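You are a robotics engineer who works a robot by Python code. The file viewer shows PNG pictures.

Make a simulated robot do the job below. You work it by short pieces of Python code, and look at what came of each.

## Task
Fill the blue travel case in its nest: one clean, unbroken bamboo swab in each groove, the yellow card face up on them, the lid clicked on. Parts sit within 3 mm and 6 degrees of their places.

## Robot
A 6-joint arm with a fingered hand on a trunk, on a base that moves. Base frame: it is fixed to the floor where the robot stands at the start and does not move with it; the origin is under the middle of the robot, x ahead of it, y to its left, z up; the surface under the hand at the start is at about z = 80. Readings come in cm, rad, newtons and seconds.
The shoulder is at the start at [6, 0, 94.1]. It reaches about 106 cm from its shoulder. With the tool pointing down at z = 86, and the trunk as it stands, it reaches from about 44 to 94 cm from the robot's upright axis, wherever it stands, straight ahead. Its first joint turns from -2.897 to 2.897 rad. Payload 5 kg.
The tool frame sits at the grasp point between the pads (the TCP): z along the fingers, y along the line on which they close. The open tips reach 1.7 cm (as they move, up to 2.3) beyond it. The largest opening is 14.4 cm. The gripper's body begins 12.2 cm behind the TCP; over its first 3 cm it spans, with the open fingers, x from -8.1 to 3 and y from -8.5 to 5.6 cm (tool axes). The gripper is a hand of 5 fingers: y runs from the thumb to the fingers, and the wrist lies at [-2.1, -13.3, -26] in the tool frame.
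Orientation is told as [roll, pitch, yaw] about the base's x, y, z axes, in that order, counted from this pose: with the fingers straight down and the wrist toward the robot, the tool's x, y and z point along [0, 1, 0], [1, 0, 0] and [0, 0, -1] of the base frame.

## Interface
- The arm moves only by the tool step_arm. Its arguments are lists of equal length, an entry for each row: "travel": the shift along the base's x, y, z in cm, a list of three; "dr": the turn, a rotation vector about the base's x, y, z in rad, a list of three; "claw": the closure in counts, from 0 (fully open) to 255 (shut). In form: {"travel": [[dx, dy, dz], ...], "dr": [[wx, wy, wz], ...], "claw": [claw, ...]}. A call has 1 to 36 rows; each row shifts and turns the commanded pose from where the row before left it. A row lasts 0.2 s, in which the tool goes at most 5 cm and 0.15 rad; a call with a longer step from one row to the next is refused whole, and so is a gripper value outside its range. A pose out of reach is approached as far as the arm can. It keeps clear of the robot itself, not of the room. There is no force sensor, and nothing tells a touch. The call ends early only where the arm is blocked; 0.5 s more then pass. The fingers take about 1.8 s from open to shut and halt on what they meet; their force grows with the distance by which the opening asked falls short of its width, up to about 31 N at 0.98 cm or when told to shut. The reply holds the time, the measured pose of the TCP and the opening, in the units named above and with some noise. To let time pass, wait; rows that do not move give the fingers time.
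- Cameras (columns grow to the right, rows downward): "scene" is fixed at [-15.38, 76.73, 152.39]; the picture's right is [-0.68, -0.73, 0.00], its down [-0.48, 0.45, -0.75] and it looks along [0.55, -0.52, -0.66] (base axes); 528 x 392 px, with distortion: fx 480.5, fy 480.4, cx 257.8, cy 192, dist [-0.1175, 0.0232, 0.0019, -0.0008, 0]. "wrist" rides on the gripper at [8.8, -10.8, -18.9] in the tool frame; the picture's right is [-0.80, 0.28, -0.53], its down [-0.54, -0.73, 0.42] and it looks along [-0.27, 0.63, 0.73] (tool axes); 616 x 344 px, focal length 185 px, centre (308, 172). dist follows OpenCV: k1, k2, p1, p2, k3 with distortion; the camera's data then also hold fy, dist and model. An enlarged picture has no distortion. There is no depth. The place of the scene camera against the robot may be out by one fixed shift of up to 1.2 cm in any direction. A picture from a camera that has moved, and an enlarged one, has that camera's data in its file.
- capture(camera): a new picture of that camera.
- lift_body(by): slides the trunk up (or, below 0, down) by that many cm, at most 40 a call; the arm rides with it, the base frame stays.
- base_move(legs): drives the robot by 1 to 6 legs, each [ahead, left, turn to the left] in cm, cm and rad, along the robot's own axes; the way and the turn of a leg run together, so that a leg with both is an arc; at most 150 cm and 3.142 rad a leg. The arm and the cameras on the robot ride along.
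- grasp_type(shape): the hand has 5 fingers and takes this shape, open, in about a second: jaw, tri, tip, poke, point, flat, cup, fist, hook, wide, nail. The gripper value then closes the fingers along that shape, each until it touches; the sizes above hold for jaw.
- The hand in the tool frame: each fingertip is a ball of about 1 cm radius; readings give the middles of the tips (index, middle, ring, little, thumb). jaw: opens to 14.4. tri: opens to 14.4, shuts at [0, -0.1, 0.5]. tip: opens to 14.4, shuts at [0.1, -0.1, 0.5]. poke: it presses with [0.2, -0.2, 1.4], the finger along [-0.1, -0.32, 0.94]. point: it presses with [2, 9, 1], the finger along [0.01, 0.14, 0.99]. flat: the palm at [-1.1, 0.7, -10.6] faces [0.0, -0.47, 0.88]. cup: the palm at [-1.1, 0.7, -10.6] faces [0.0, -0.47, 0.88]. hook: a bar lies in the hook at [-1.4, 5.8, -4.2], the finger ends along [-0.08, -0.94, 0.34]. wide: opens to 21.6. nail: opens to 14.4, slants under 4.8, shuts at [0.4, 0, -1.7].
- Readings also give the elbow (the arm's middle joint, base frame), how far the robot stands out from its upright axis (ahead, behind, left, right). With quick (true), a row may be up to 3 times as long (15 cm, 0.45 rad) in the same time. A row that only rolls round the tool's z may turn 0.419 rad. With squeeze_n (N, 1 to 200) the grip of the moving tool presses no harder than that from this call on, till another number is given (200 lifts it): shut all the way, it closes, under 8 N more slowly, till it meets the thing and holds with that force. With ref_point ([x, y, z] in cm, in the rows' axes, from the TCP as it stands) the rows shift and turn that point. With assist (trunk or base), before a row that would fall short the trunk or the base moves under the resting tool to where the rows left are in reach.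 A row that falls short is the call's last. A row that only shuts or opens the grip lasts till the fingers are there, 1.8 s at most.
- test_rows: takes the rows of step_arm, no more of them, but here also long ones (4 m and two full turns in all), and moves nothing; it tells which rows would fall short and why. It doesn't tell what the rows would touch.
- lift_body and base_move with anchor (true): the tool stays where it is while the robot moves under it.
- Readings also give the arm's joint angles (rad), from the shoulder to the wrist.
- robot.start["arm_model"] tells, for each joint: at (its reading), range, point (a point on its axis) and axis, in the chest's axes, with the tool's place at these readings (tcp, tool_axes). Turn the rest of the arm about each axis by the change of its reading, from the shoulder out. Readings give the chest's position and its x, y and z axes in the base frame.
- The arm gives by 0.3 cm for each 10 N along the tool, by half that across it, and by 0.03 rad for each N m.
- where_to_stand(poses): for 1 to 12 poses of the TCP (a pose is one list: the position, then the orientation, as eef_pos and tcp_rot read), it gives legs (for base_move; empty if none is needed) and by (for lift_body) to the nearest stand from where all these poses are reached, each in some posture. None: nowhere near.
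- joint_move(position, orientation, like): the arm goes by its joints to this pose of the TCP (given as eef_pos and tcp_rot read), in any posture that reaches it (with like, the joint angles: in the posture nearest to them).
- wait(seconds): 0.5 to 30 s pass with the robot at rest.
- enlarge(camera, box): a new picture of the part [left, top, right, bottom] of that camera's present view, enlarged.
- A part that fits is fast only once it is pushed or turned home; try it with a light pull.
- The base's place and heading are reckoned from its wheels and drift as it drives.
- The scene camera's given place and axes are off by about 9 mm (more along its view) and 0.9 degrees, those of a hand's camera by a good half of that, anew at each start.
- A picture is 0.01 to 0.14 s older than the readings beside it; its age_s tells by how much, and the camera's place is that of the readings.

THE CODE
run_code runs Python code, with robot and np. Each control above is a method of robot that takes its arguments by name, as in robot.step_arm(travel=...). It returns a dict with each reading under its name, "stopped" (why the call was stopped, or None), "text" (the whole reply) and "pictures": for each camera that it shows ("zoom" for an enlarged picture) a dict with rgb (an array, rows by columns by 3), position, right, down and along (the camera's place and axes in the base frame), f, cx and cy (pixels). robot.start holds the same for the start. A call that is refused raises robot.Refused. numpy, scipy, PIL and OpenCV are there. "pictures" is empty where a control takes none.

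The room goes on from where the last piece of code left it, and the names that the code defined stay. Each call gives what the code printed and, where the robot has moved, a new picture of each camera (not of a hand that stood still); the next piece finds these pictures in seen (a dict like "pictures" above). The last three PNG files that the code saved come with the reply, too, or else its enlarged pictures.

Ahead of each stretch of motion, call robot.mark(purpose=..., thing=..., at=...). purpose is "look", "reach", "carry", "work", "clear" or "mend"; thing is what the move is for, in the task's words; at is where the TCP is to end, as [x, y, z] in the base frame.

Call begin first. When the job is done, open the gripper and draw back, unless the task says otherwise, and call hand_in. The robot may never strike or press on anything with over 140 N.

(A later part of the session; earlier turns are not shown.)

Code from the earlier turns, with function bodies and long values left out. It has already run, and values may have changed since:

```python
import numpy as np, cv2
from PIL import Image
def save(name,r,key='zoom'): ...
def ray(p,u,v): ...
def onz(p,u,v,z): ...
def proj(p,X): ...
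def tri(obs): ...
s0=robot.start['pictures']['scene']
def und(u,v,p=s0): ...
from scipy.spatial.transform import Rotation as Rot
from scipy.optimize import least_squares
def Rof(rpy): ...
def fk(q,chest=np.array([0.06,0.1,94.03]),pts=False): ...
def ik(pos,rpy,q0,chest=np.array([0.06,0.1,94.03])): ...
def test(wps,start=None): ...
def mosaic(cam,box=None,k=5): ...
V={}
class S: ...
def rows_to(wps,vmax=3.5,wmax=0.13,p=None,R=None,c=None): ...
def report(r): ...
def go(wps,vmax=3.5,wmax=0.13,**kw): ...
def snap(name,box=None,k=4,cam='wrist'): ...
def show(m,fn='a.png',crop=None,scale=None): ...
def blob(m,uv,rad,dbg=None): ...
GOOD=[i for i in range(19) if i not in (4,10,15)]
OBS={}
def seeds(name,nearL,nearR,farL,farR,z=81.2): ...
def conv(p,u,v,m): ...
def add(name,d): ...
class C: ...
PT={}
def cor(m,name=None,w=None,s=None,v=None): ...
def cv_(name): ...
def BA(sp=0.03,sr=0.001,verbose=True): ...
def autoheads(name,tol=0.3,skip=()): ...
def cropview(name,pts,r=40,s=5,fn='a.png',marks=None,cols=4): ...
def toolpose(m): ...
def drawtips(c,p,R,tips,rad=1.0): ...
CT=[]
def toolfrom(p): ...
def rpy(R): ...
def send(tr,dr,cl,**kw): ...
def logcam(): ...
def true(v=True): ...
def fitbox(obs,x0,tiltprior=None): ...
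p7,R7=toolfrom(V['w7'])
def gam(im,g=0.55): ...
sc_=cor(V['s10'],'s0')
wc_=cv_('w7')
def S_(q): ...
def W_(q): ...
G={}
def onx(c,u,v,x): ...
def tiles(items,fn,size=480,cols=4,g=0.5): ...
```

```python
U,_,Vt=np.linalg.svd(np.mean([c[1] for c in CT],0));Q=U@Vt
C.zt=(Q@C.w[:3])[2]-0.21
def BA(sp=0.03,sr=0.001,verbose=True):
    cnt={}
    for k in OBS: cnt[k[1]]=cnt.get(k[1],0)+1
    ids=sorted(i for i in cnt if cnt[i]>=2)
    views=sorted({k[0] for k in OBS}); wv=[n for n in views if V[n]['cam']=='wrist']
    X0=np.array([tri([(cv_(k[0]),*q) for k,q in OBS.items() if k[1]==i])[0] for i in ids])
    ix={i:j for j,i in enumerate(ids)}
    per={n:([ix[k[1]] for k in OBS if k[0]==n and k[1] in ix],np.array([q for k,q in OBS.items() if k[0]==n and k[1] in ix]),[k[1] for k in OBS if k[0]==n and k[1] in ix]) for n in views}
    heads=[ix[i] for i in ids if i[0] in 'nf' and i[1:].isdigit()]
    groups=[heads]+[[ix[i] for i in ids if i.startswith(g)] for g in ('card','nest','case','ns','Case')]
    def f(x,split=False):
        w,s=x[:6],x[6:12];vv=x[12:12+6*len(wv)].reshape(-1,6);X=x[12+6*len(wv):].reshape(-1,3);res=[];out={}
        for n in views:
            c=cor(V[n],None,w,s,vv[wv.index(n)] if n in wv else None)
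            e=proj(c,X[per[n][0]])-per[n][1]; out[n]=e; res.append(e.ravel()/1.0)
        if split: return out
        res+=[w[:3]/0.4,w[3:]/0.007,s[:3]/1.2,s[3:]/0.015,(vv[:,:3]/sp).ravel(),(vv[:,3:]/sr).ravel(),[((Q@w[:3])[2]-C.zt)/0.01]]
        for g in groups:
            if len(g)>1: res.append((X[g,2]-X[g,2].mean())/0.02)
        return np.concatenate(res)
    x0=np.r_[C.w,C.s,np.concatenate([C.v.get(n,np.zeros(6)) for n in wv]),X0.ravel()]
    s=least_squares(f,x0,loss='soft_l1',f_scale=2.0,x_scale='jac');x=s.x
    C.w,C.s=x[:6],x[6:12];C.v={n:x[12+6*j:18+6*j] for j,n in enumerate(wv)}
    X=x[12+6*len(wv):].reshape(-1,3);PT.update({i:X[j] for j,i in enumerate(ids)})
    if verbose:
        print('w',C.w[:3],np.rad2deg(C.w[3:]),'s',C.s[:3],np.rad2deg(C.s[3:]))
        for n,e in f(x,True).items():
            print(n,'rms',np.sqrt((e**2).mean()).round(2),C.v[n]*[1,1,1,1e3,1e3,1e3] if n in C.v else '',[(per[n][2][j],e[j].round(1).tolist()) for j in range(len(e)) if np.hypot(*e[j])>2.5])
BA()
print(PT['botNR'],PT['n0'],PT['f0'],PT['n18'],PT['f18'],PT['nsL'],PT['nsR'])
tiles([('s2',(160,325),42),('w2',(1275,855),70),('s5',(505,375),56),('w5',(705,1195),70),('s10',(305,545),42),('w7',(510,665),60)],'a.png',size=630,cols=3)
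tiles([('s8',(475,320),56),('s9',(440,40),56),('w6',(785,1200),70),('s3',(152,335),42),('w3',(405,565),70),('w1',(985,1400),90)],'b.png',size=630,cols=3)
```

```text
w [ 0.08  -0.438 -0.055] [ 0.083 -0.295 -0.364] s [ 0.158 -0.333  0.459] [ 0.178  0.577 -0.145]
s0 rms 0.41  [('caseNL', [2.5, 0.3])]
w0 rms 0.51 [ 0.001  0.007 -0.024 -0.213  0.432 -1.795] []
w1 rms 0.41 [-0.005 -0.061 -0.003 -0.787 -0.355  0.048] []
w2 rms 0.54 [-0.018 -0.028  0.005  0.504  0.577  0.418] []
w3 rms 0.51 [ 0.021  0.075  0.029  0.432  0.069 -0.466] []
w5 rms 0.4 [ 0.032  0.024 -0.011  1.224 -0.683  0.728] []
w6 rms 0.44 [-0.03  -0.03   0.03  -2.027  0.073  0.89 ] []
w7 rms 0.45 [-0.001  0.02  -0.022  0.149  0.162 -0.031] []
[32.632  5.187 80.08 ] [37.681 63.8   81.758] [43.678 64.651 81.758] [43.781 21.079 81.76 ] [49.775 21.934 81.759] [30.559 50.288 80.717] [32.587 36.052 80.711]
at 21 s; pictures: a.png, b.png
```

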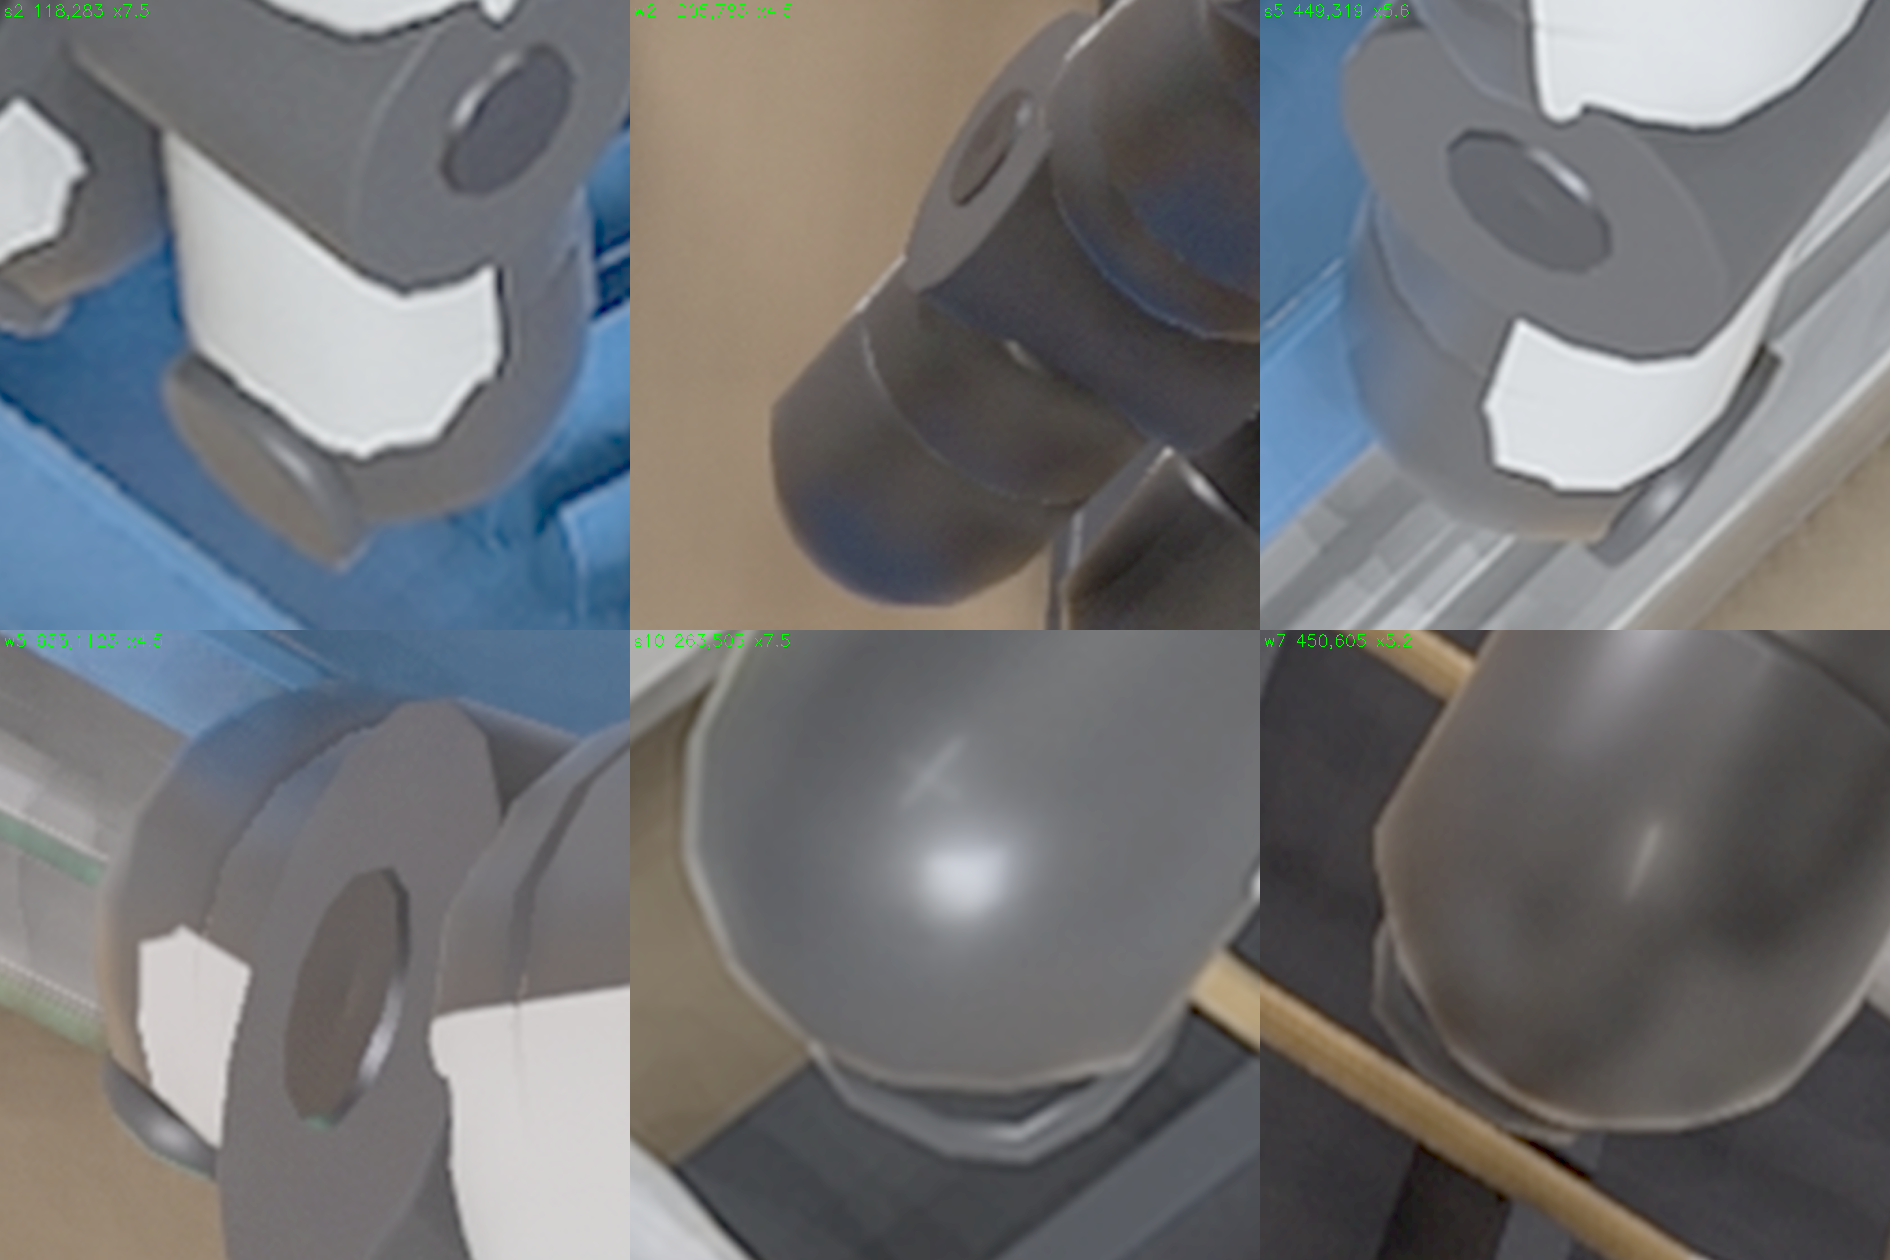

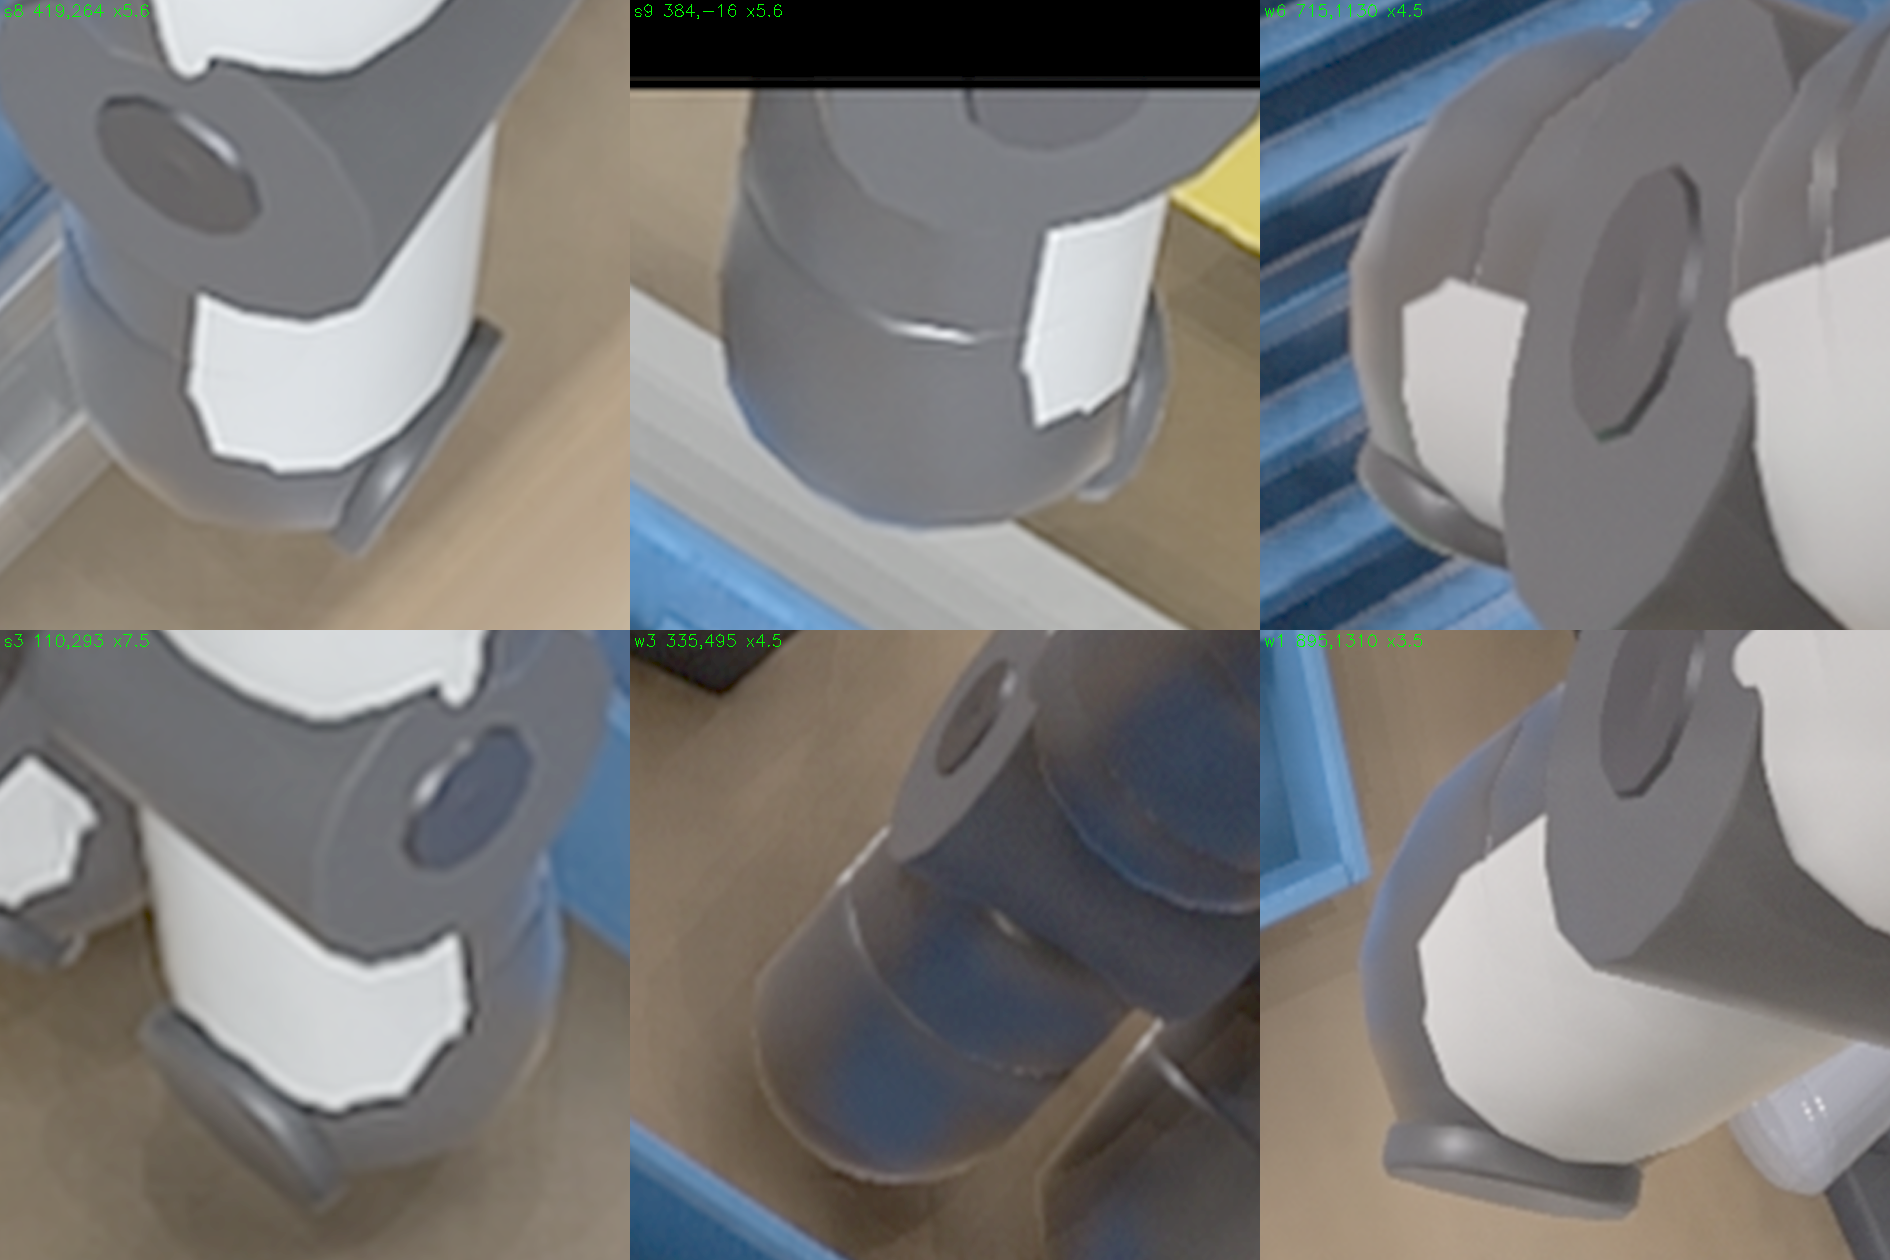

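```python
from scipy.spatial import ConvexHull
def tcam(name,wname):
    """camera of view `name` in the tool frame that held when wrist view `wname` was taken"""
    c=cor(V[name],'s0' if V[name]['cam']=='scene' else name)
    p,R=toolfrom(V[wname]); v=C.v.get(wname,np.zeros(6)); dR=Rot.from_rotvec(v[3:]).as_matrix()
    cp=V[wname]['position']; p=cp+v[:3]+dR@(p-cp); R=dR@R
    o=dict(c);o.update(position=R.T@(c['position']-p),right=R.T@c['right'],down=R.T@c['down'],along=R.T@c['along']);return o
def T(o,s,off,pts): return np.array([[o[0]+(u-off[0])/s,o[1]+(v-off[1])/s] for u,v in pts])
th=np.linspace(0,2*np.pi,48,endpoint=False)
def sdist(P2,q):
    E=ConvexHull(P2).equations; return (q@E[:,:2].T+E[:,2]).max(1)
def shapes(B,Rl,g):
    L,H,r,a,b,be,rho,t,rc=g[:9]; h,ax,do=Rl.T
    n=do*np.cos(be)+ax*np.sin(be);f=ax*np.cos(be)-do*np.sin(be);c=B+a*ax+b*do
    ring=c+rho*np.outer(np.cos(th),h)+rho*g[9]*np.outer(np.sin(th),f)
    J=B-L*ax;rg=rc*(np.outer(np.cos(th),ax)+np.outer(np.sin(th),do))
    return dict(disc=np.r_[ring+n*t/2,ring-n*t/2],face=ring+n*t/2,cyl=np.r_[J+rg+h*(H-.06),J+rg-h*(H-.06)],cap=J+H*h,c=c,n=n,f=f,J=J)
def ballres(c,B,r,q):
    out=[]
    for u,v in q:
        o,d=ray(c,u,v);out.append((np.linalg.norm(np.cross(B-o,d))-r)*c['f']/np.linalg.norm(B-o))
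    return np.array(out)
def fitfinger(cfgs,sign,g0):
    def frame(rv,ax0):
        ax=ax0/np.linalg.norm(ax0);h=np.array([1.,0,0]);h-=ax*(h@ax);h/=np.linalg.norm(h);do=np.cross(h,ax)*sign
        return Rot.from_rotvec(rv).as_matrix()@np.c_[h,ax,do]
    def f(x,dbg=False):
        g=x[:10];res=[[(g[9]-1)/0.1]]
        for j,cf in enumerate(cfgs):
            y=x[10+6*j:16+6*j];B=cf['B']+y[:3];Rl=frame(y[3:],cf['ax']);sh=shapes(B,Rl,g)
            res+=[y[:3]/0.1,y[3:]/0.3]
            for c,kind,q in cf['obs']:
                if kind=='cap': e=(proj(c,sh['cap'])-q).ravel()
                elif kind=='ball': e=ballres(c,B,g[2],q)
                else: e=sdist(proj(c,sh[kind]),q)
                res.append(e/0.6)
                if dbg: print('   ',cf['nm'],kind,e.round(1))
            if dbg:
                cf['sh']=sh;cf['Bf']=B;cf['Rl']=Rl
                print(cf['nm'],'B',B,'dB',y[:3],'h',Rl[:,0],'ax',Rl[:,1],'do',Rl[:,2],'disc c',sh['c'],'n',sh['n'])
        return np.concatenate(res)
    s=least_squares(f,np.r_[g0,np.zeros(6*len(cfgs))],loss='soft_l1',f_scale=2);f(s.x,True)
    print('g',s.x[:10],'sd',np.sqrt(np.diag(np.linalg.inv(s.jac.T@s.jac)))[:10]);return s.x[:10]
c={n:tcam(n,w) for n,w in[('s2','w2'),('w2','w2'),('s3','w3'),('w3','w3'),('s5','w5'),('w5','w5'),('s9','w6'),('w6','w6'),('s10','w7'),('w7','w7'),('w1','w1')]}
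A=lambda n,k,o,s,off,p:(c[n],k,T(o,s,off,p))
thumb=[dict(nm='5',B=V['w5']['tips'][4],ax=np.array([0,.5,.85]),obs=[
  A('s5','cap',(449,319),5.625,(1260,0),[(1530,203)]),A('s5','ball',(449,319),5.625,(1260,0),[(1342,350),(1365,425),(1420,490),(1500,530),(1570,541)]),
  A('s5','disc',(449,319),5.625,(1260,0),[(1783,360),(1615,565),(1700,475),(1588,545),(1762,342)]),A('s5','cyl',(449,319),5.625,(1260,0),[(1343,80),(1365,190),(1430,270),(1780,265),(1860,160)]),
  A('w5','cap',(635,1125),4.5,(0,630),[(343,1000)]),A('w5','ball',(635,1125),4.5,(0,630),[(97,950),(102,880),(135,815),(190,740),(102,1020)]),
  A('w5','disc',(635,1125),4.5,(0,630),[(102,1085),(120,1125),(160,1160),(205,1178)]),A('w5','cyl',(635,1125),4.5,(0,630),[(220,1150),(228,1060),(290,870),(390,715),(460,700),(540,725)])]),
 dict(nm='6',B=V['w6']['tips'][4],ax=np.array([0,.3,.95]),obs=[
  A('s9','ball',(384,-16),5.625,(630,0),[(725,370),(770,450),(840,503),(930,530),(1010,520)]),A('s9','disc',(384,-16),5.625,(630,0),[(1160,300),(1171,380),(1148,450),(1105,500),(1082,498)]),
  A('w6','cap',(715,1130),4.5,(1260,0),[(1632,305)]),A('w6','ball',(715,1130),4.5,(1260,0),[(1350,270),(1355,350),(1400,160),(1460,90)]),A('w6','disc',(715,1130),4.5,(1260,0),[(1357,465),(1385,515),(1440,548),(1495,567)]),
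  A('w6','cyl',(715,1130),4.5,(1260,0),[(1503,520),(1510,400),(1580,170),(1670,40),(1790,15),(1850,30)])]),
 dict(nm='1',B=V['w1']['tips'][4],ax=np.array([0,-.1,1]),obs=[
  A('w1','cap',(895,1310),3.5,(1260,630),[(1650,700)]),A('w1','ball',(895,1310),3.5,(1260,630),[(1362,960),(1368,1030),(1392,1105),(1385,880)]),
  A('w1','disc',(895,1310),3.5,(1260,630),[(1384,1160),(1387,1130),(1440,1192),(1540,1213),(1620,1220),(1642,1180)]),A('w1','face',(895,1310),3.5,(1260,630),[(1430,1160),(1520,1170),(1600,1190)])]),
 dict(nm='7',B=V['w7']['tips'][4],ax=np.array([0,.96,.26]),obs=[
  A('s10','cap',(20,390),4,(0,0),[(1543,263)]),A('s10','ball',(263,503),7.5,(630,630),[(687,750),(685,850),(730,965),(830,1060),(920,1088),(1020,1090),(1110,1068)]),
  A('s10','disc',(263,503),7.5,(630,630),[(812,1052),(845,1105),(930,1152),(1025,1164),(1120,1122),(1172,1060)]),A('s10','cyl',(20,390),4,(0,0),[(1190,200),(1225,100),(1645,190),(1600,340),(1500,410),(1300,292)][:5]),
  A('w7','cap',(340,330),2.4,(0,0),[(177,1503)]),A('w7','ball',(340,330),2.4,(0,0),[(205,1075),(270,1018),(340,1003),(420,1025),(470,1080)]),A('w7','cyl',(340,330),2.4,(0,0),[(82,1600),(100,1480),(160,1365),(235,1325),(100,1685),(200,1725),(280,1755)])])]
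gT=fitfinger(thumb,1,[3.3,1.2,1.05,.5,.9,.3,.75,.18,1.15,1])
index=[dict(nm='2',B=V['w2']['tips'][0],ax=np.array([0,-.4,.9]),obs=[
  A('s2','cap',(118,283),7.5,(0,0),[(512,122)]),A('s2','ball',(118,283),7.5,(0,0),[(588,350),(565,420),(510,480),(450,510),(390,523)]),
  A('s2','disc',(118,283),7.5,(0,0),[(163,390),(175,440),(225,495),(280,545),(335,570),(365,535),(190,355)]),A('s2','face',(118,283),7.5,(0,0),[(215,402),(275,455),(325,520)]),A('s2','cyl',(118,283),7.5,(0,0),[(80,70),(165,130),(300,235),(400,292),(490,265)]),
  A('w2','cap',(1205,785),4.5,(630,0),[(985,148)]),A('w2','ball',(1205,785),4.5,(630,0),[(770,430),(778,500),(820,570),(880,603),(945,604)])]),
 dict(nm='3',B=V['w3']['tips'][0],ax=np.array([0,-.45,.9]),obs=[
  A('s3','cap',(110,293),7.5,(0,630),[(472,798)]),A('s3','ball',(110,293),7.5,(0,630),[(562,980),(545,1055),(490,1125),(420,1165)]),
  A('s3','disc',(110,293),7.5,(0,630),[(140,1045),(200,1135),(265,1185),(320,1210),(345,1185),(165,1010)]),A('s3','face',(110,293),7.5,(0,630),[(195,1065),(260,1115),(305,1170)]),A('s3','cyl',(110,293),7.5,(0,630),[(55,740),(145,805),(280,912),(370,963),(450,935)]),
  A('w3','cap',(335,495),4.5,(630,630),[(972,718)]),A('w3','ball',(335,495),4.5,(630,630),[(754,1020),(765,1090),(810,1150),(880,1183),(940,1180)])]),
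 dict(nm='7',B=V['w7']['tips'][0],ax=np.array([0,-.98,.18]),obs=[
  A('s10','cap',(20,390),4,(0,0),[(563,1097)]),A('s10','ball',(20,390),4,(0,0),[(790,737),(870,770),(905,820),(913,890),(880,970)]),A('s10','cyl',(20,390),4,(0,0),[(680,1010),(650,1125),(560,1185),(490,1205),(420,1165)]),
  A('w7','cap',(340,330),2.4,(0,0),[(465,490)]),A('w7','ball',(450,605),5.25,(1260,630),[(1375,850),(1395,940),(1450,1045),(1540,1112),(1620,1130),(1700,1122),(1785,1085)]),
  A('w7','disc',(450,605),5.25,(1260,630),[(1375,950),(1372,1010),(1410,1070),(1470,1110),(1560,1142)])])]
gI=fitfinger(index,-1,[2.4,1.05,.96,.5,.85,.3,.7,.18,1.0,1])
```

```text
5 cap [0.1 0.3]
    5 ball [-0.2  0.3  0.3  0.2  0.8]
    5 disc [ 0.4  0.1 -2.5 -1.1 -0.1]
    5 cyl [-0.6  2.   2.9  0.3  1. ]
    5 cap [-0.5 -0.7]
    5 ball [-0.2  0.6 -0.8 -0.2  0.2]
    5 disc [-0.8  0.5  0.6 -0.9]
    5 cyl [ 0.2  0.7 -0.8 -0.5  0.6  0.8]
5 B [-0.079 -5.275  0.492] dB [-0.109 -0.035  0.152] h [ 0.987 -0.148  0.066] ax [-0.025  0.261  0.965] do [-0.16  -0.954  0.254] disc c [-0.235 -5.953  1.306] n [-0.156 -0.757  0.635]
    6 ball [-0.3 -0.3 -0.4  0.5  0.8]
    6 disc [ 0.1  1.4  0.8  0.8 -0.4]
    6 cap [0.8 0.7]
    6 ball [ 1.5 -0.2 -0.3 -0.6]
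    6 disc [-1.2  0.5 -0.9 -2.5]
    6 cyl [-0.6  0.1  0.2 -1.3 -0.9  0.5]
6 B [-0.043 -6.4    0.407] dB [-0.023 -0.09   0.047] h [ 0.993 -0.105  0.044] ax [-0.027  0.158  0.987] do [-0.111 -0.982  0.154] disc c [-0.156 -7.166  1.146] n [-0.112 -0.825  0.554]
    1 cap [-0.1  0.4]
    1 ball [ 0.5 -0.   0.2 -0.9]
    1 disc [-0.4  0.8  0.8  0.5  0.1 -0.5]
    1 face [-0.3  0.8  0.8]
1 B [-0.03  -8.343  0.192] dB [-0.03  -0.033 -0.058] h [ 0.982 -0.188  0.022] ax [-0.082 -0.315  0.945] do [-0.171 -0.93  -0.325] disc c [-0.23  -9.353  0.485] n [-0.189 -0.977  0.101]
    7 cap [-1.1 -0.5]
    7 ball [-0.3 -0.1 -0.   0.3 -0.2 -0.4 -0.1]
    7 disc [-0.8 -0.3  1.1  2.2  0.8  1.4]
    7 cyl [-0.1 -0.4  0.3  1.6  0. ]
    7 cap [-0.3 -0.2]
    7 ball [-1.  -1.1 -0.5  1.7  1.9]
    7 cyl [-1.8 -0.4  1.2 -0.7  0.8 -0.7 -0.3]
7 B [ 0.325 -2.04  -1.918] dB [ 0.005 -0.18   0.002] h [ 0.99  -0.121 -0.07 ] ax [0.135 0.958 0.253] do [ 0.036 -0.26   0.965] disc c [ 0.439 -1.683 -0.915] n [0.089 0.165 0.982]
g [3.072 1.19  1.172 0.612 0.878 0.432 0.743 0.134 1.197 0.811] sd [0.021 0.009 0.012 0.027 0.012 0.012 0.01  0.011 0.005 0.027]
    2 cap [-0.3 -0.2]
    2 ball [ 0.1  0.4  0.1 -0.3 -0.2]
    2 disc [-1.1  0.1 -0.2  0.1  0.3 -0.3  0.3]
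    2 face [ 0.3  0.1 -0.3]
    2 cyl [ 0.1 -0.1  0.6 -0.2 -0. ]
    2 cap [-0.2 -0.2]
    2 ball [-0.3 -0.7  0.2  0.3 -0.5]
2 B [0.784 6.105 0.557] dB [-0.036 -0.135 -0.033] h [ 0.996 -0.06   0.059] ax [-0.07  -0.218  0.973] do [0.046 0.974 0.221] disc c [0.798 6.853 1.088] n [0.031 0.915 0.401]
    3 cap [0.1 0.6]
    3 ball [-0.1  0.  -0.2  0.1]
    3 disc [ 0.2  0.4 -0.4 -0.3 -0.1  0.6]
    3 face [-0.5  0.2  0.1]
    3 cyl [ 0.4 -0.1  0.2 -0.6 -0.7]
    3 cap [0.9 0.5]
    3 ball [ 0.3  0.5  0.4  0.3 -0.4]
3 B [0.757 6.169 0.509] dB [-0.053  0.009 -0.011] h [ 0.998 -0.043  0.055] ax [-0.063 -0.229  0.971] do [0.03  0.972 0.232] disc c [0.76  6.911 1.048] n [0.017 0.912 0.411]
    7 cap [-0.1  0.4]
    7 ball [-0.4  0.1  0.1 -0.1  0.7]
    7 cyl [-0.4  2.7  0.4 -0.2 -0.3]
    7 cap [-0.8 -0. ]
    7 ball [ 1.  -0.9 -0.3  0.3  0.  -0.3 -0.1]
    7 disc [-1.1  0.9  0.  -1.4  2.2]
7 B [ 0.357  1.709 -1.64 ] dB [-0.023  0.019 -0.   ] h [0.985 0.129 0.117] ax [ 0.096 -0.962  0.256] do [-0.146  0.241  0.96 ] disc c [ 0.267  1.573 -0.737] n [-0.125  0.055  0.991]
g [2.305 1.062 1.01  0.353 0.847 0.19  0.622 0.174 0.994 0.98 ] sd [0.026 0.047 0.013 0.033 0.026 0.02  0.014 0.028 0.01  0.053]
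at 21 s; pictures: none, as the robot has not moved
```

```python
dd=PT['n0']+PT['f0']-PT['n18']-PT['f18'];YAW=np.arctan2(-dd[0],dd[1]);print('rack yaw',np.rad2deg(YAW))
Rk=Rot.from_euler('z',YAW).as_matrix();Uv,Vv=Rk[:,0],Rk[:,1]
SW={i:(PT[f'n{i}']+PT[f'f{i}'])/2 for i in GOOD}
for i in GOOD:
    d=PT[f'f{i}']-PT[f'n{i}'];print(i,Rk.T@SW[i],np.linalg.norm(d).round(3),np.rad2deg(np.arctan2(d[1],d[0])).round(2))
def onplane(c,u,v,n,k):
    o,d=ray(c,u,v);return o+d*(k-o@n)/(d@n)
w6c=cv_('w6')
print('table left edge',Rk.T@onz(w6c,285,378,80.08),Rk.T@onz(w6c,1060,447,80.08))
for vv in(63.5,64.5,66): print('cab top',vv,Rk.T@onplane(w6c,1309,207,Vv,vv),Rk.T@onplane(w6c,900,10,Vv,vv),Rk.T@onplane(cor(s0),*und(100,374),Vv,vv),Rk.T@onplane(cor(s0),*und(0,274),Vv,vv))
print('poster',[Rk.T@PT[k] for k in('pA','pB','pC','pD')],Rk.T@onz(cv_('w5'),446,280,80.1))
w7c=cv_('w7');print('tips of swab 2',Rk.T@onz(w7c,340+22/2.4,330+688/2.4,81.76),Rk.T@onz(w7c,340+561/2.4,330+1018/2.4,81.76))
q=robot.start['joint angles']
for nm,p in[('sw0',SW[0]),('sw9',SW[9]),('sw18',SW[18]),('g1',[30.8,48.4,83.5]),('g16',[32.3,38,83.5])]:
    qq,e=ik(np.array(p)+[0,0,.6],[0,0,YAW],[-1.25,.08,0,2.12,-1.09,.95,1.41]);print(nm,qq,round(e,3))
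cur=list(S.p)+list(rpy(S.R))
test([list(SW[3]+[0,0,5])+[0,0,YAW],list(SW[0]+[0,0,.5])+[0,0,YAW],[30.8,48.4,83.5,0,0,YAW],list(SW[18]+[0,0,.5])+[0,0,YAW],[32.3,38,83.5,0,0,YAW]],cur)
```

```text
rack yaw 8.124397130275028
0 [49.348 57.832 81.758] 6.057 8.08
1 [49.346 55.438 81.759] 6.061 8.11
2 [49.337 53.047 81.761] 6.051 8.18
3 [49.336 50.649 81.758] 6.039 8.12
5 [49.341 45.852 81.757] 6.052 8.13
6 [49.344 43.453 81.758] 6.056 8.1
7 [49.339 41.061 81.761] 6.041 8.24
8 [49.34  38.672 81.763] 6.052 8.06
9 [49.344 36.275 81.762] 6.051 8.08
11 [49.335 31.479 81.762] 6.012 8.2
12 [49.343 29.079 81.76 ] 6.044 8.16
13 [49.34  26.681 81.758] 6.042 8.14
14 [49.34  24.28  81.757] 6.035 8.16
16 [49.348 19.479 81.757] 6.043 8.13
17 [49.35  17.079 81.759] 6.06 8.11
18 [49.348 14.68  81.76 ] 6.055 8.11
table left edge [30.534 63.985 80.08 ] [70.694 64.009 80.08 ]
cab top 63.5 [69.277 63.5   98.095] [44.509 63.5   98.265] [38.238 63.5   81.569] [67.908 63.5   83.446]
cab top 64.5 [71.062 64.5   97.652] [45.293 64.5   97.828] [35.23 64.5  86.59] [62.795 64.5   88.334]
cab top 66 [73.741 66.    96.986] [46.469 66.    97.172] [30.719 66.    94.122] [55.125 66.    95.666]
poster [array([57.843, 30.96 , 84.454]), array([57.847, 21.453, 84.481]), array([58.687, 50.69 , 85.928]), array([57.518, 41.995, 83.882])] [55.927 57.277 80.1  ]
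tips of swab 2 [45.581 52.928 81.76 ] [53.1   53.065 81.76 ]
sw0 [-1.224  0.648  0.     1.303 -1.007  1.148  1.106] 0.0
sw9 [-1.003  0.175  0.     1.994 -1.012  0.798  1.217] 0.0
sw18 [-0.56  -0.179  0.     2.385 -0.779  0.477  0.836] 0.0
g1 [-1.309  0.147  0.     1.981 -1.068  1.051  1.355] 0.0
g16 [-1.195 -0.103  0.     2.263 -1.058  0.942  1.329] 0.0
every row is in reach
fingertips at the last pose, as now bent (base frame): [[33.9, 38.6, 85.1], [31.9, 36.6, 90.4], [31.8, 34.3, 91.5], [31.9, 32.6, 92.4], [30.3, 38.0, 85.4]]
at 21 s; pictures: scene, wrist
```

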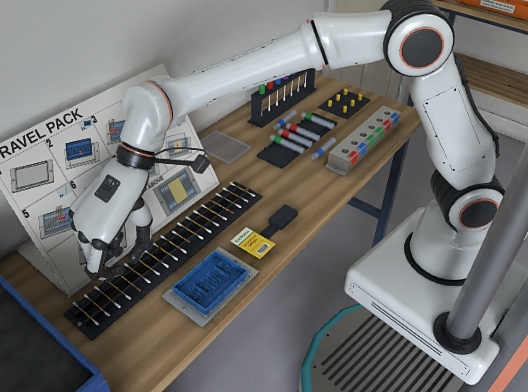

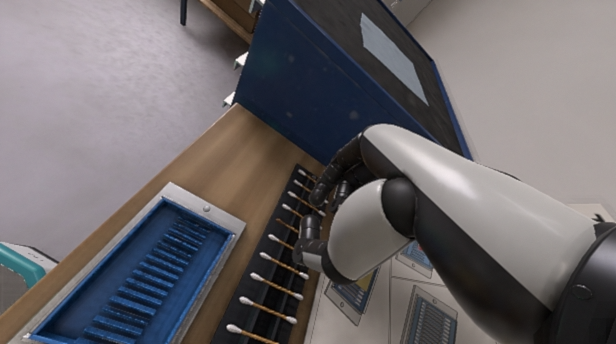

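```python
r=go([(SW[3]+[0,0,3.2],[0,0,YAW],96)],vmax=2.0,wmax=0.14)
true();print(r['fingertips'])
s=snap('s11',[85,240,185,320],6,'scene')
m=snap('w8',[215,130,365,290],6)
p,R=toolfrom(m)
show(drawtips(cor(s,'s0'),p,R,m['tips'][[0,4]],1.05),'a.png',scale=2);show(drawtips(cor(m),p,R,m['tips'][[0,4]],1.05),'b.png',scale=1.4)
```

```text
t 24.5 pos [41.67, 57.13, 84.96] rot [-0.002, -0.004, 0.141] w 8.92 cmd [41.683 57.113 84.958] stopped None
  true [41.493 57.021 85.029] [-0.025 -0.153  8.14 ] err [-0.189 -0.092  0.071]
[[-0.03, 5.48, 0.62], [-1.29, -0.53, -6.7], [-3.54, -1.05, -7.78], [-5.3, -1.21, -8.79], [-0.01, -5.61, 0.43]]
a.png scale 2 crop None
b.png scale 1.4 crop None
at 24 s; pictures: scene, wrist, a.png, b.png
```

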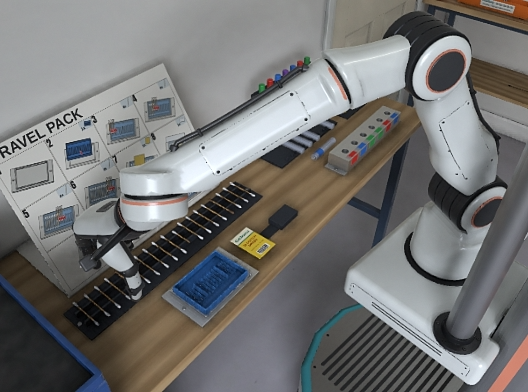

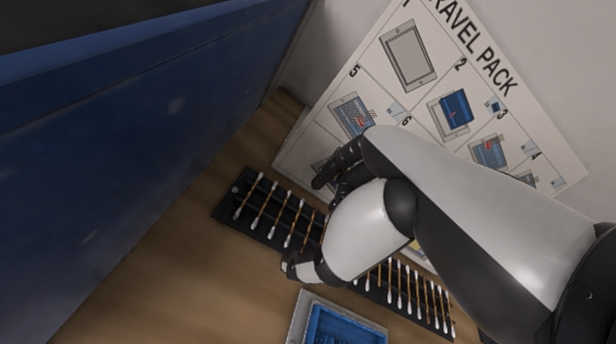

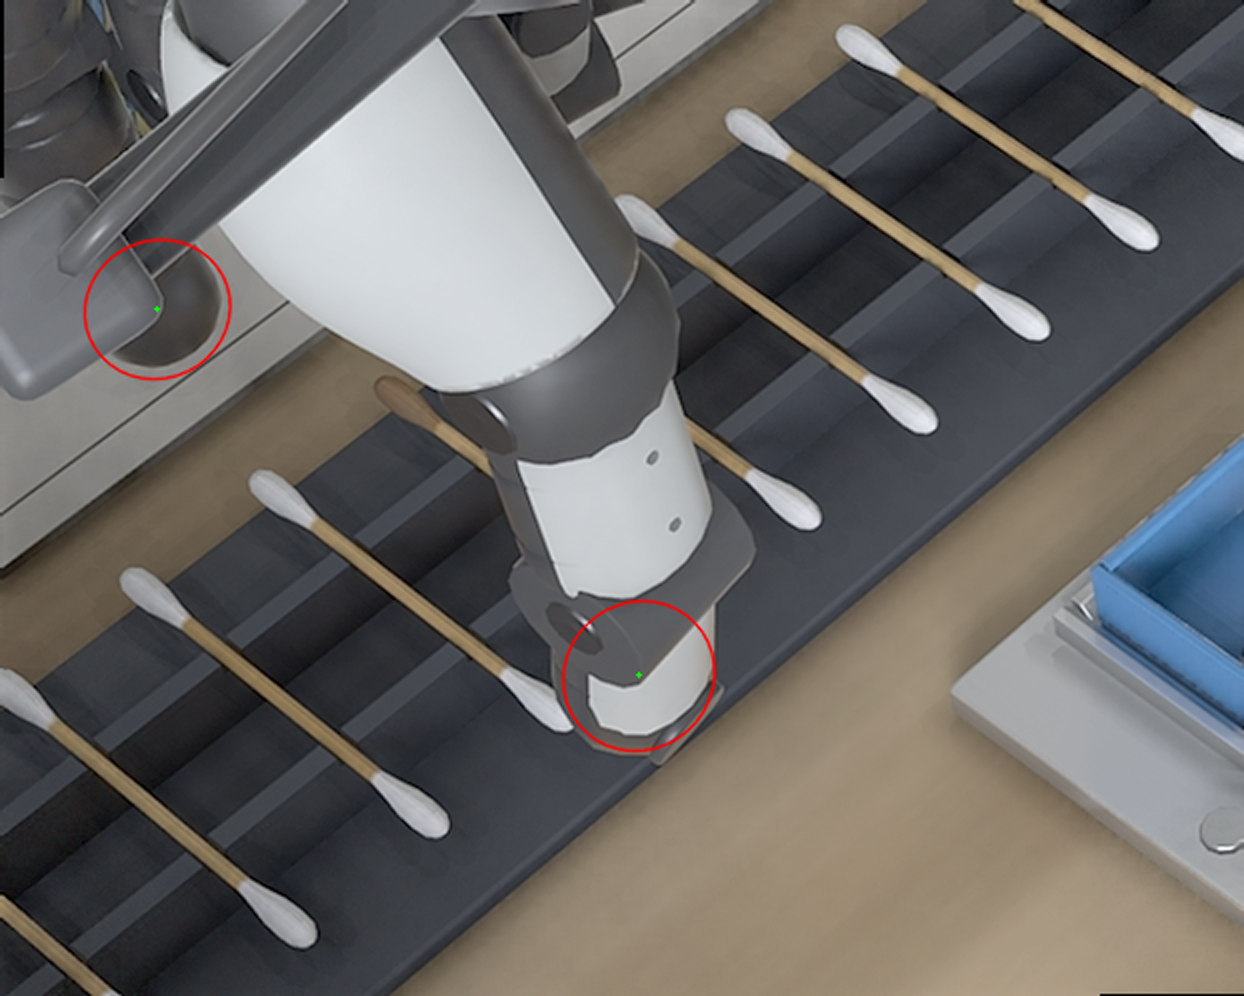

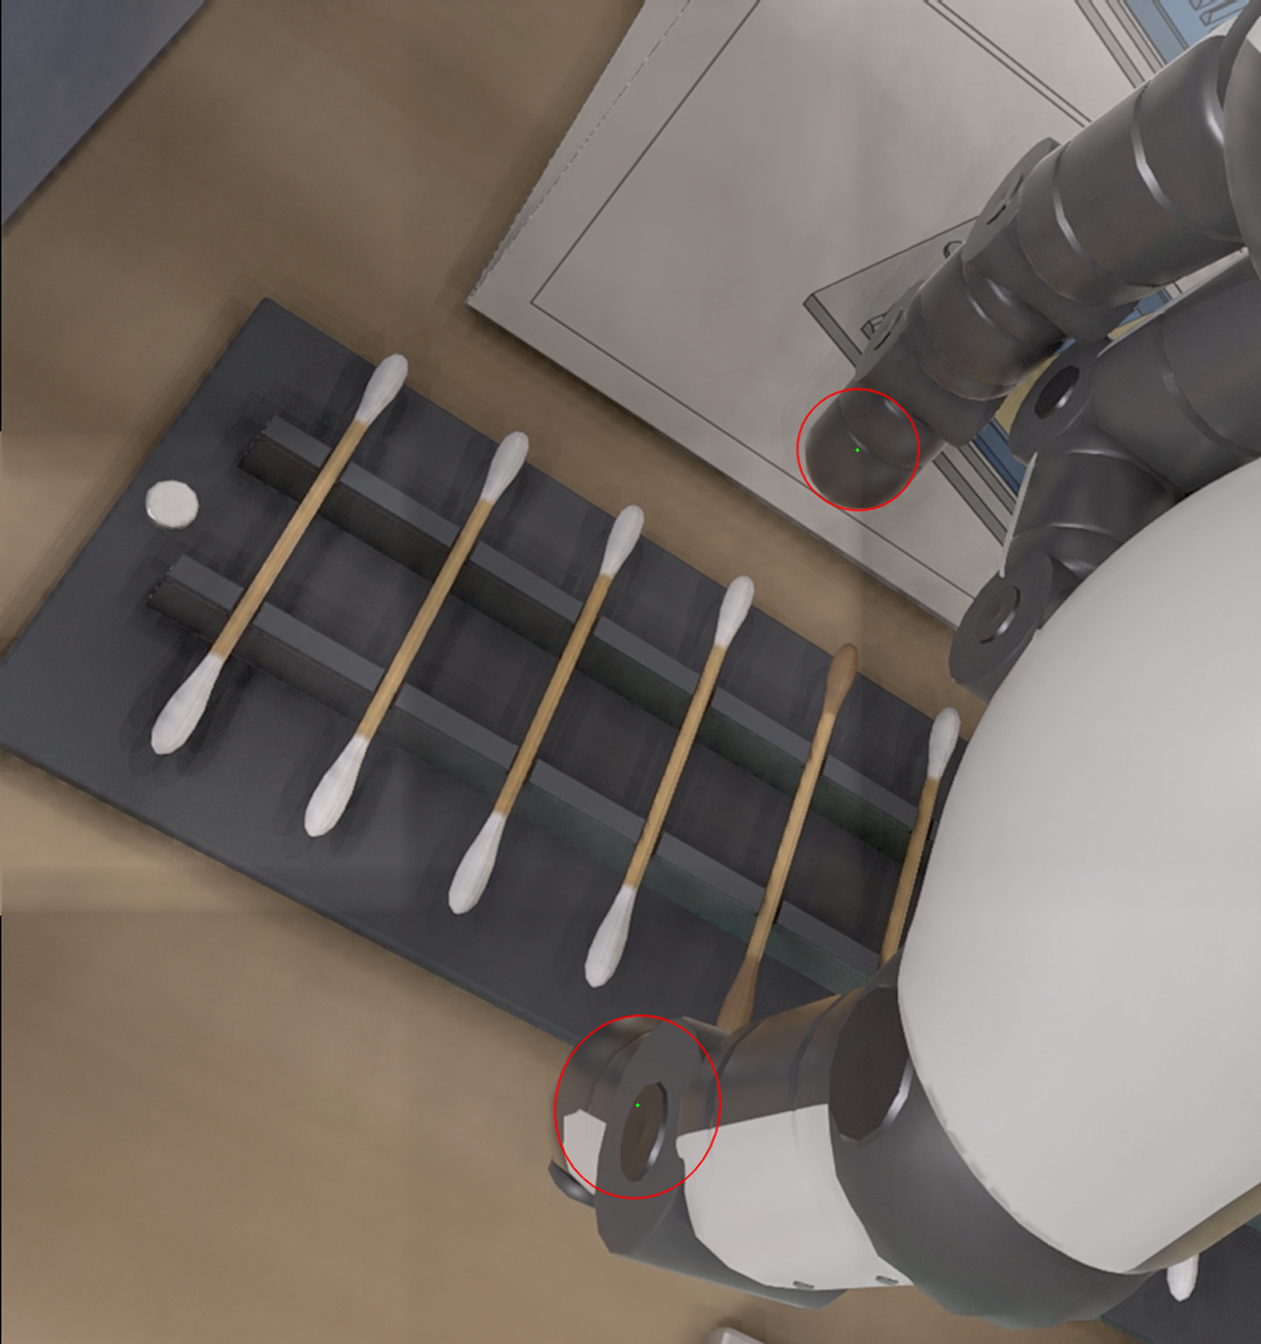

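```python
LEFT=list(GOOD)
def locate(m,skip=(),sp=0.1,sr=0.002,extra=None):
    c=cor(m);P=[];Qs=[];K=[]
    for i in LEFT:
        for e in 'nf':
            k=f'{e}{i}'
            if k in skip: continue
            X=PT[k];dep=(X-c['position'])@c['along']
            if dep<5: continue
            uv=proj(c,X)[0];rad=1.35*c['f']/dep;q=blob(c,uv,rad)
            if q is not None and np.hypot(q[0]-uv[0],q[1]-uv[1])<0.25*rad: P.append(X);Qs.append(q[:2]);K.append(k)
    for X,q,k in (extra or []): P.append(X);Qs.append(q);K.append(k)
    P=np.array(P);Qs=np.array(Qs)
    f=lambda v:np.r_[(proj(cor(m,v=v),P)-Qs).ravel()/0.7,v[:3]/sp,v[3:]/sr]
    s=least_squares(f,np.zeros(6),loss='soft_l1');v=s.x
    p,R=toolfrom(m);dR=Rot.from_rotvec(v[3:]).as_matrix();p2=m['position']+v[:3]+dR@(p-m['position']);R2=dR@R
    print('  locate',len(K),'pts rms',np.sqrt(((s.fun[:-6]*.7)**2).mean()).round(2),'tcp',p2,np.rad2deg(rpy(R2)),'shift',p2-p)
    return p2,R2,v
p,R,v=locate(V['w8'])
print('swab in tool',R.T@(SW[3]-p))
rr=S.last;print(rr['eef_pos'],rr['chest position'],rr['joint angles'],fk(rr['joint angles'],np.array(rr['chest position']))[0])
print(np.array([c_[0] for c_ in CT]))
c['s11']=None
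autoheads('w8',skip=['n5','n6','f6']);BA()
sc_=tcam('s11','w8');wc_=tcam('w8','w8')
for nm,a,b,r_ in[('index',[(221,305),(205,345),(165,366),(130,359)],[(806,450),(818,485),(850,507),(890,499)],1.0),('thumb',[(551,665),(565,712),(600,748),(635,756)],[(554,1110),(570,1060),(600,1027),(635,1016),(556,1145)],1.15)]:
    f=lambda x:np.r_[ballres(sc_,x[:3],x[3],np.array(a)/2),ballres(wc_,x[:3],x[3],np.array(b)/1.4),(x[3]-r_)/0.03]
    s=least_squares(f,np.r_[V['w8']['tips'][0 if nm=='index' else 4],r_]);print(nm,s.x,s.fun.round(1))
```

```text
locate 9 pts rms 0.23 tcp [41.631 57.096 85.05 ] [ 0.012 -0.24   8.173] shift [0.137 0.075 0.021]
swab in tool [0.008 0.04  3.292]
[41.67, 57.13, 84.96] [0.08, 0.25, 94.15] [-1.169, 0.436, 0.0, 1.56, -1.002, 1.063, 1.126] [41.54  57.137 85.34 ]
[[  8.821 -10.839 -18.898]
 [  8.906 -10.686 -18.937]
 [  8.746 -10.789 -18.85 ]
 [  8.796 -10.906 -18.692]
 [  8.79  -10.926 -18.688]
 [  8.787 -10.807 -18.874]
 [  8.714 -10.888 -18.842]
 [  8.849 -10.86  -18.746]
 [  8.832 -10.879 -18.974]
 [  8.687 -10.825 -18.786]
 [  8.835 -10.973 -18.9  ]
 [  8.661 -11.042 -18.942]]
w8 9 heads
w [ 0.071 -0.457 -0.051] [ 0.098 -0.326 -0.396] s [ 0.195 -0.283  0.509] [ 0.197  0.559 -0.177]
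s0 rms 0.42  [('caseNL', [2.6, 0.3])]
w0 rms 0.52 [-0.009  0.006 -0.034 -0.352  0.991 -1.735] []
w1 rms 0.41 [-0.006 -0.061 -0.005 -0.9   -0.283  0.062] []
w2 rms 0.54 [-0.01  -0.023  0.007  0.599  0.433  0.365] []
w3 rms 0.52 [ 0.03   0.08   0.033  0.541 -0.072 -0.533] []
w5 rms 0.41 [ 0.006  0.007 -0.012  0.716 -0.266  0.448] []
w6 rms 0.45 [-0.041 -0.039  0.029 -2.472  0.288  0.675] []
w7 rms 0.46 [-0.01   0.018 -0.028  0.038  0.467  0.048] []
w8 rms 0.17 [ 0.045  0.02   0.01   0.486 -1.222  0.434] []
index [-0.35   5.968  1.213  0.977] [-0.8  0.4  0.2 -1.6  0.6 -0.2  0.6 -0.3 -0.8]
thumb [-0.098 -5.643  0.428  1.16 ] [ 1.7 -0.3  1.2  1.8 -1.  -0.7  0.4 -0.8 -0.6  0.3]
at 24 s; pictures: none, as the robot has not moved
```

```python
def BA2(): BA(sp=0.06,sr=0.0015)
BA2()
SW={i:(PT[f'n{i}']+PT[f'f{i}'])/2 for i in GOOD}
p,R,v=locate(V['w8'])
GR=np.array([-0.06,0.0,0.72])
dl=SW[3]-(p+R@GR);print(dl)
r=go([(S.p+dl,S.R,None,1.0)])
print(r['fingertips'])
m=snap('w9',[225,130,330,290],6)
p,R,v=locate(m,skip=['n3','f3']);print('swab in tool',R.T@(SW[3]-p))
show(drawtips(cor(m,v=v),p,R,m['tips'][[0,4]],1.05),'b.png',scale=1.6)
s=snap('s12',[85,255,173,321],6,'scene');show(drawtips(cor(s,'s0'),p,R,m['tips'][[0,4]],1.05),'a.png',scale=2)
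```

```text
w [ 0.081 -0.447 -0.049] [ 0.098 -0.342 -0.371] s [ 0.15  -0.342  0.474] [ 0.167  0.589 -0.192]
s0 rms 0.4  []
w0 rms 0.51 [-0.006  0.009 -0.045 -0.721  1.04  -2.047] []
w1 rms 0.4 [-0.014 -0.081 -0.022 -0.62  -0.598  0.112] []
w2 rms 0.52 [-0.013 -0.032  0.005  0.805  0.581  0.404] []
w3 rms 0.43 [ 0.033  0.092  0.065 -0.079  0.62  -0.581] []
w5 rms 0.36 [ 0.005  0.008 -0.016  0.837 -0.486  0.709] []
w6 rms 0.4 [-0.053 -0.054  0.052 -2.337  0.176  1.141] []
w7 rms 0.4 [-0.011  0.029 -0.048  0.197  0.303 -0.113] []
w8 rms 0.14 [ 0.062  0.033  0.014  0.454 -1.002  0.447] []
  locate 9 pts rms 0.14 tcp [41.58  57.068 85.05 ] [-0.01  -0.211  8.165] shift [0.086 0.047 0.021]
[ 0.042  0.1   -2.569]
t 25.5 pos [41.65, 57.19, 82.35] rot [-0.002, -0.003, 0.141] w 8.92 cmd [41.725 57.213 82.389] stopped None
[[-0.03, 5.48, 0.62], [-1.29, -0.53, -6.7], [-3.54, -1.05, -7.78], [-5.3, -1.21, -8.79], [-0.01, -5.61, 0.43]]
  locate 6 pts rms 0.17 tcp [41.697 57.2   82.432] [-0.127 -0.179  8.098] shift [ 0.147 -0.086  0.05 ]
swab in tool [-0.08  -0.079  0.671]
b.png scale 1.6 crop None
a.png scale 2 crop None
at 26 s; pictures: scene, wrist, b.png, a.png
```

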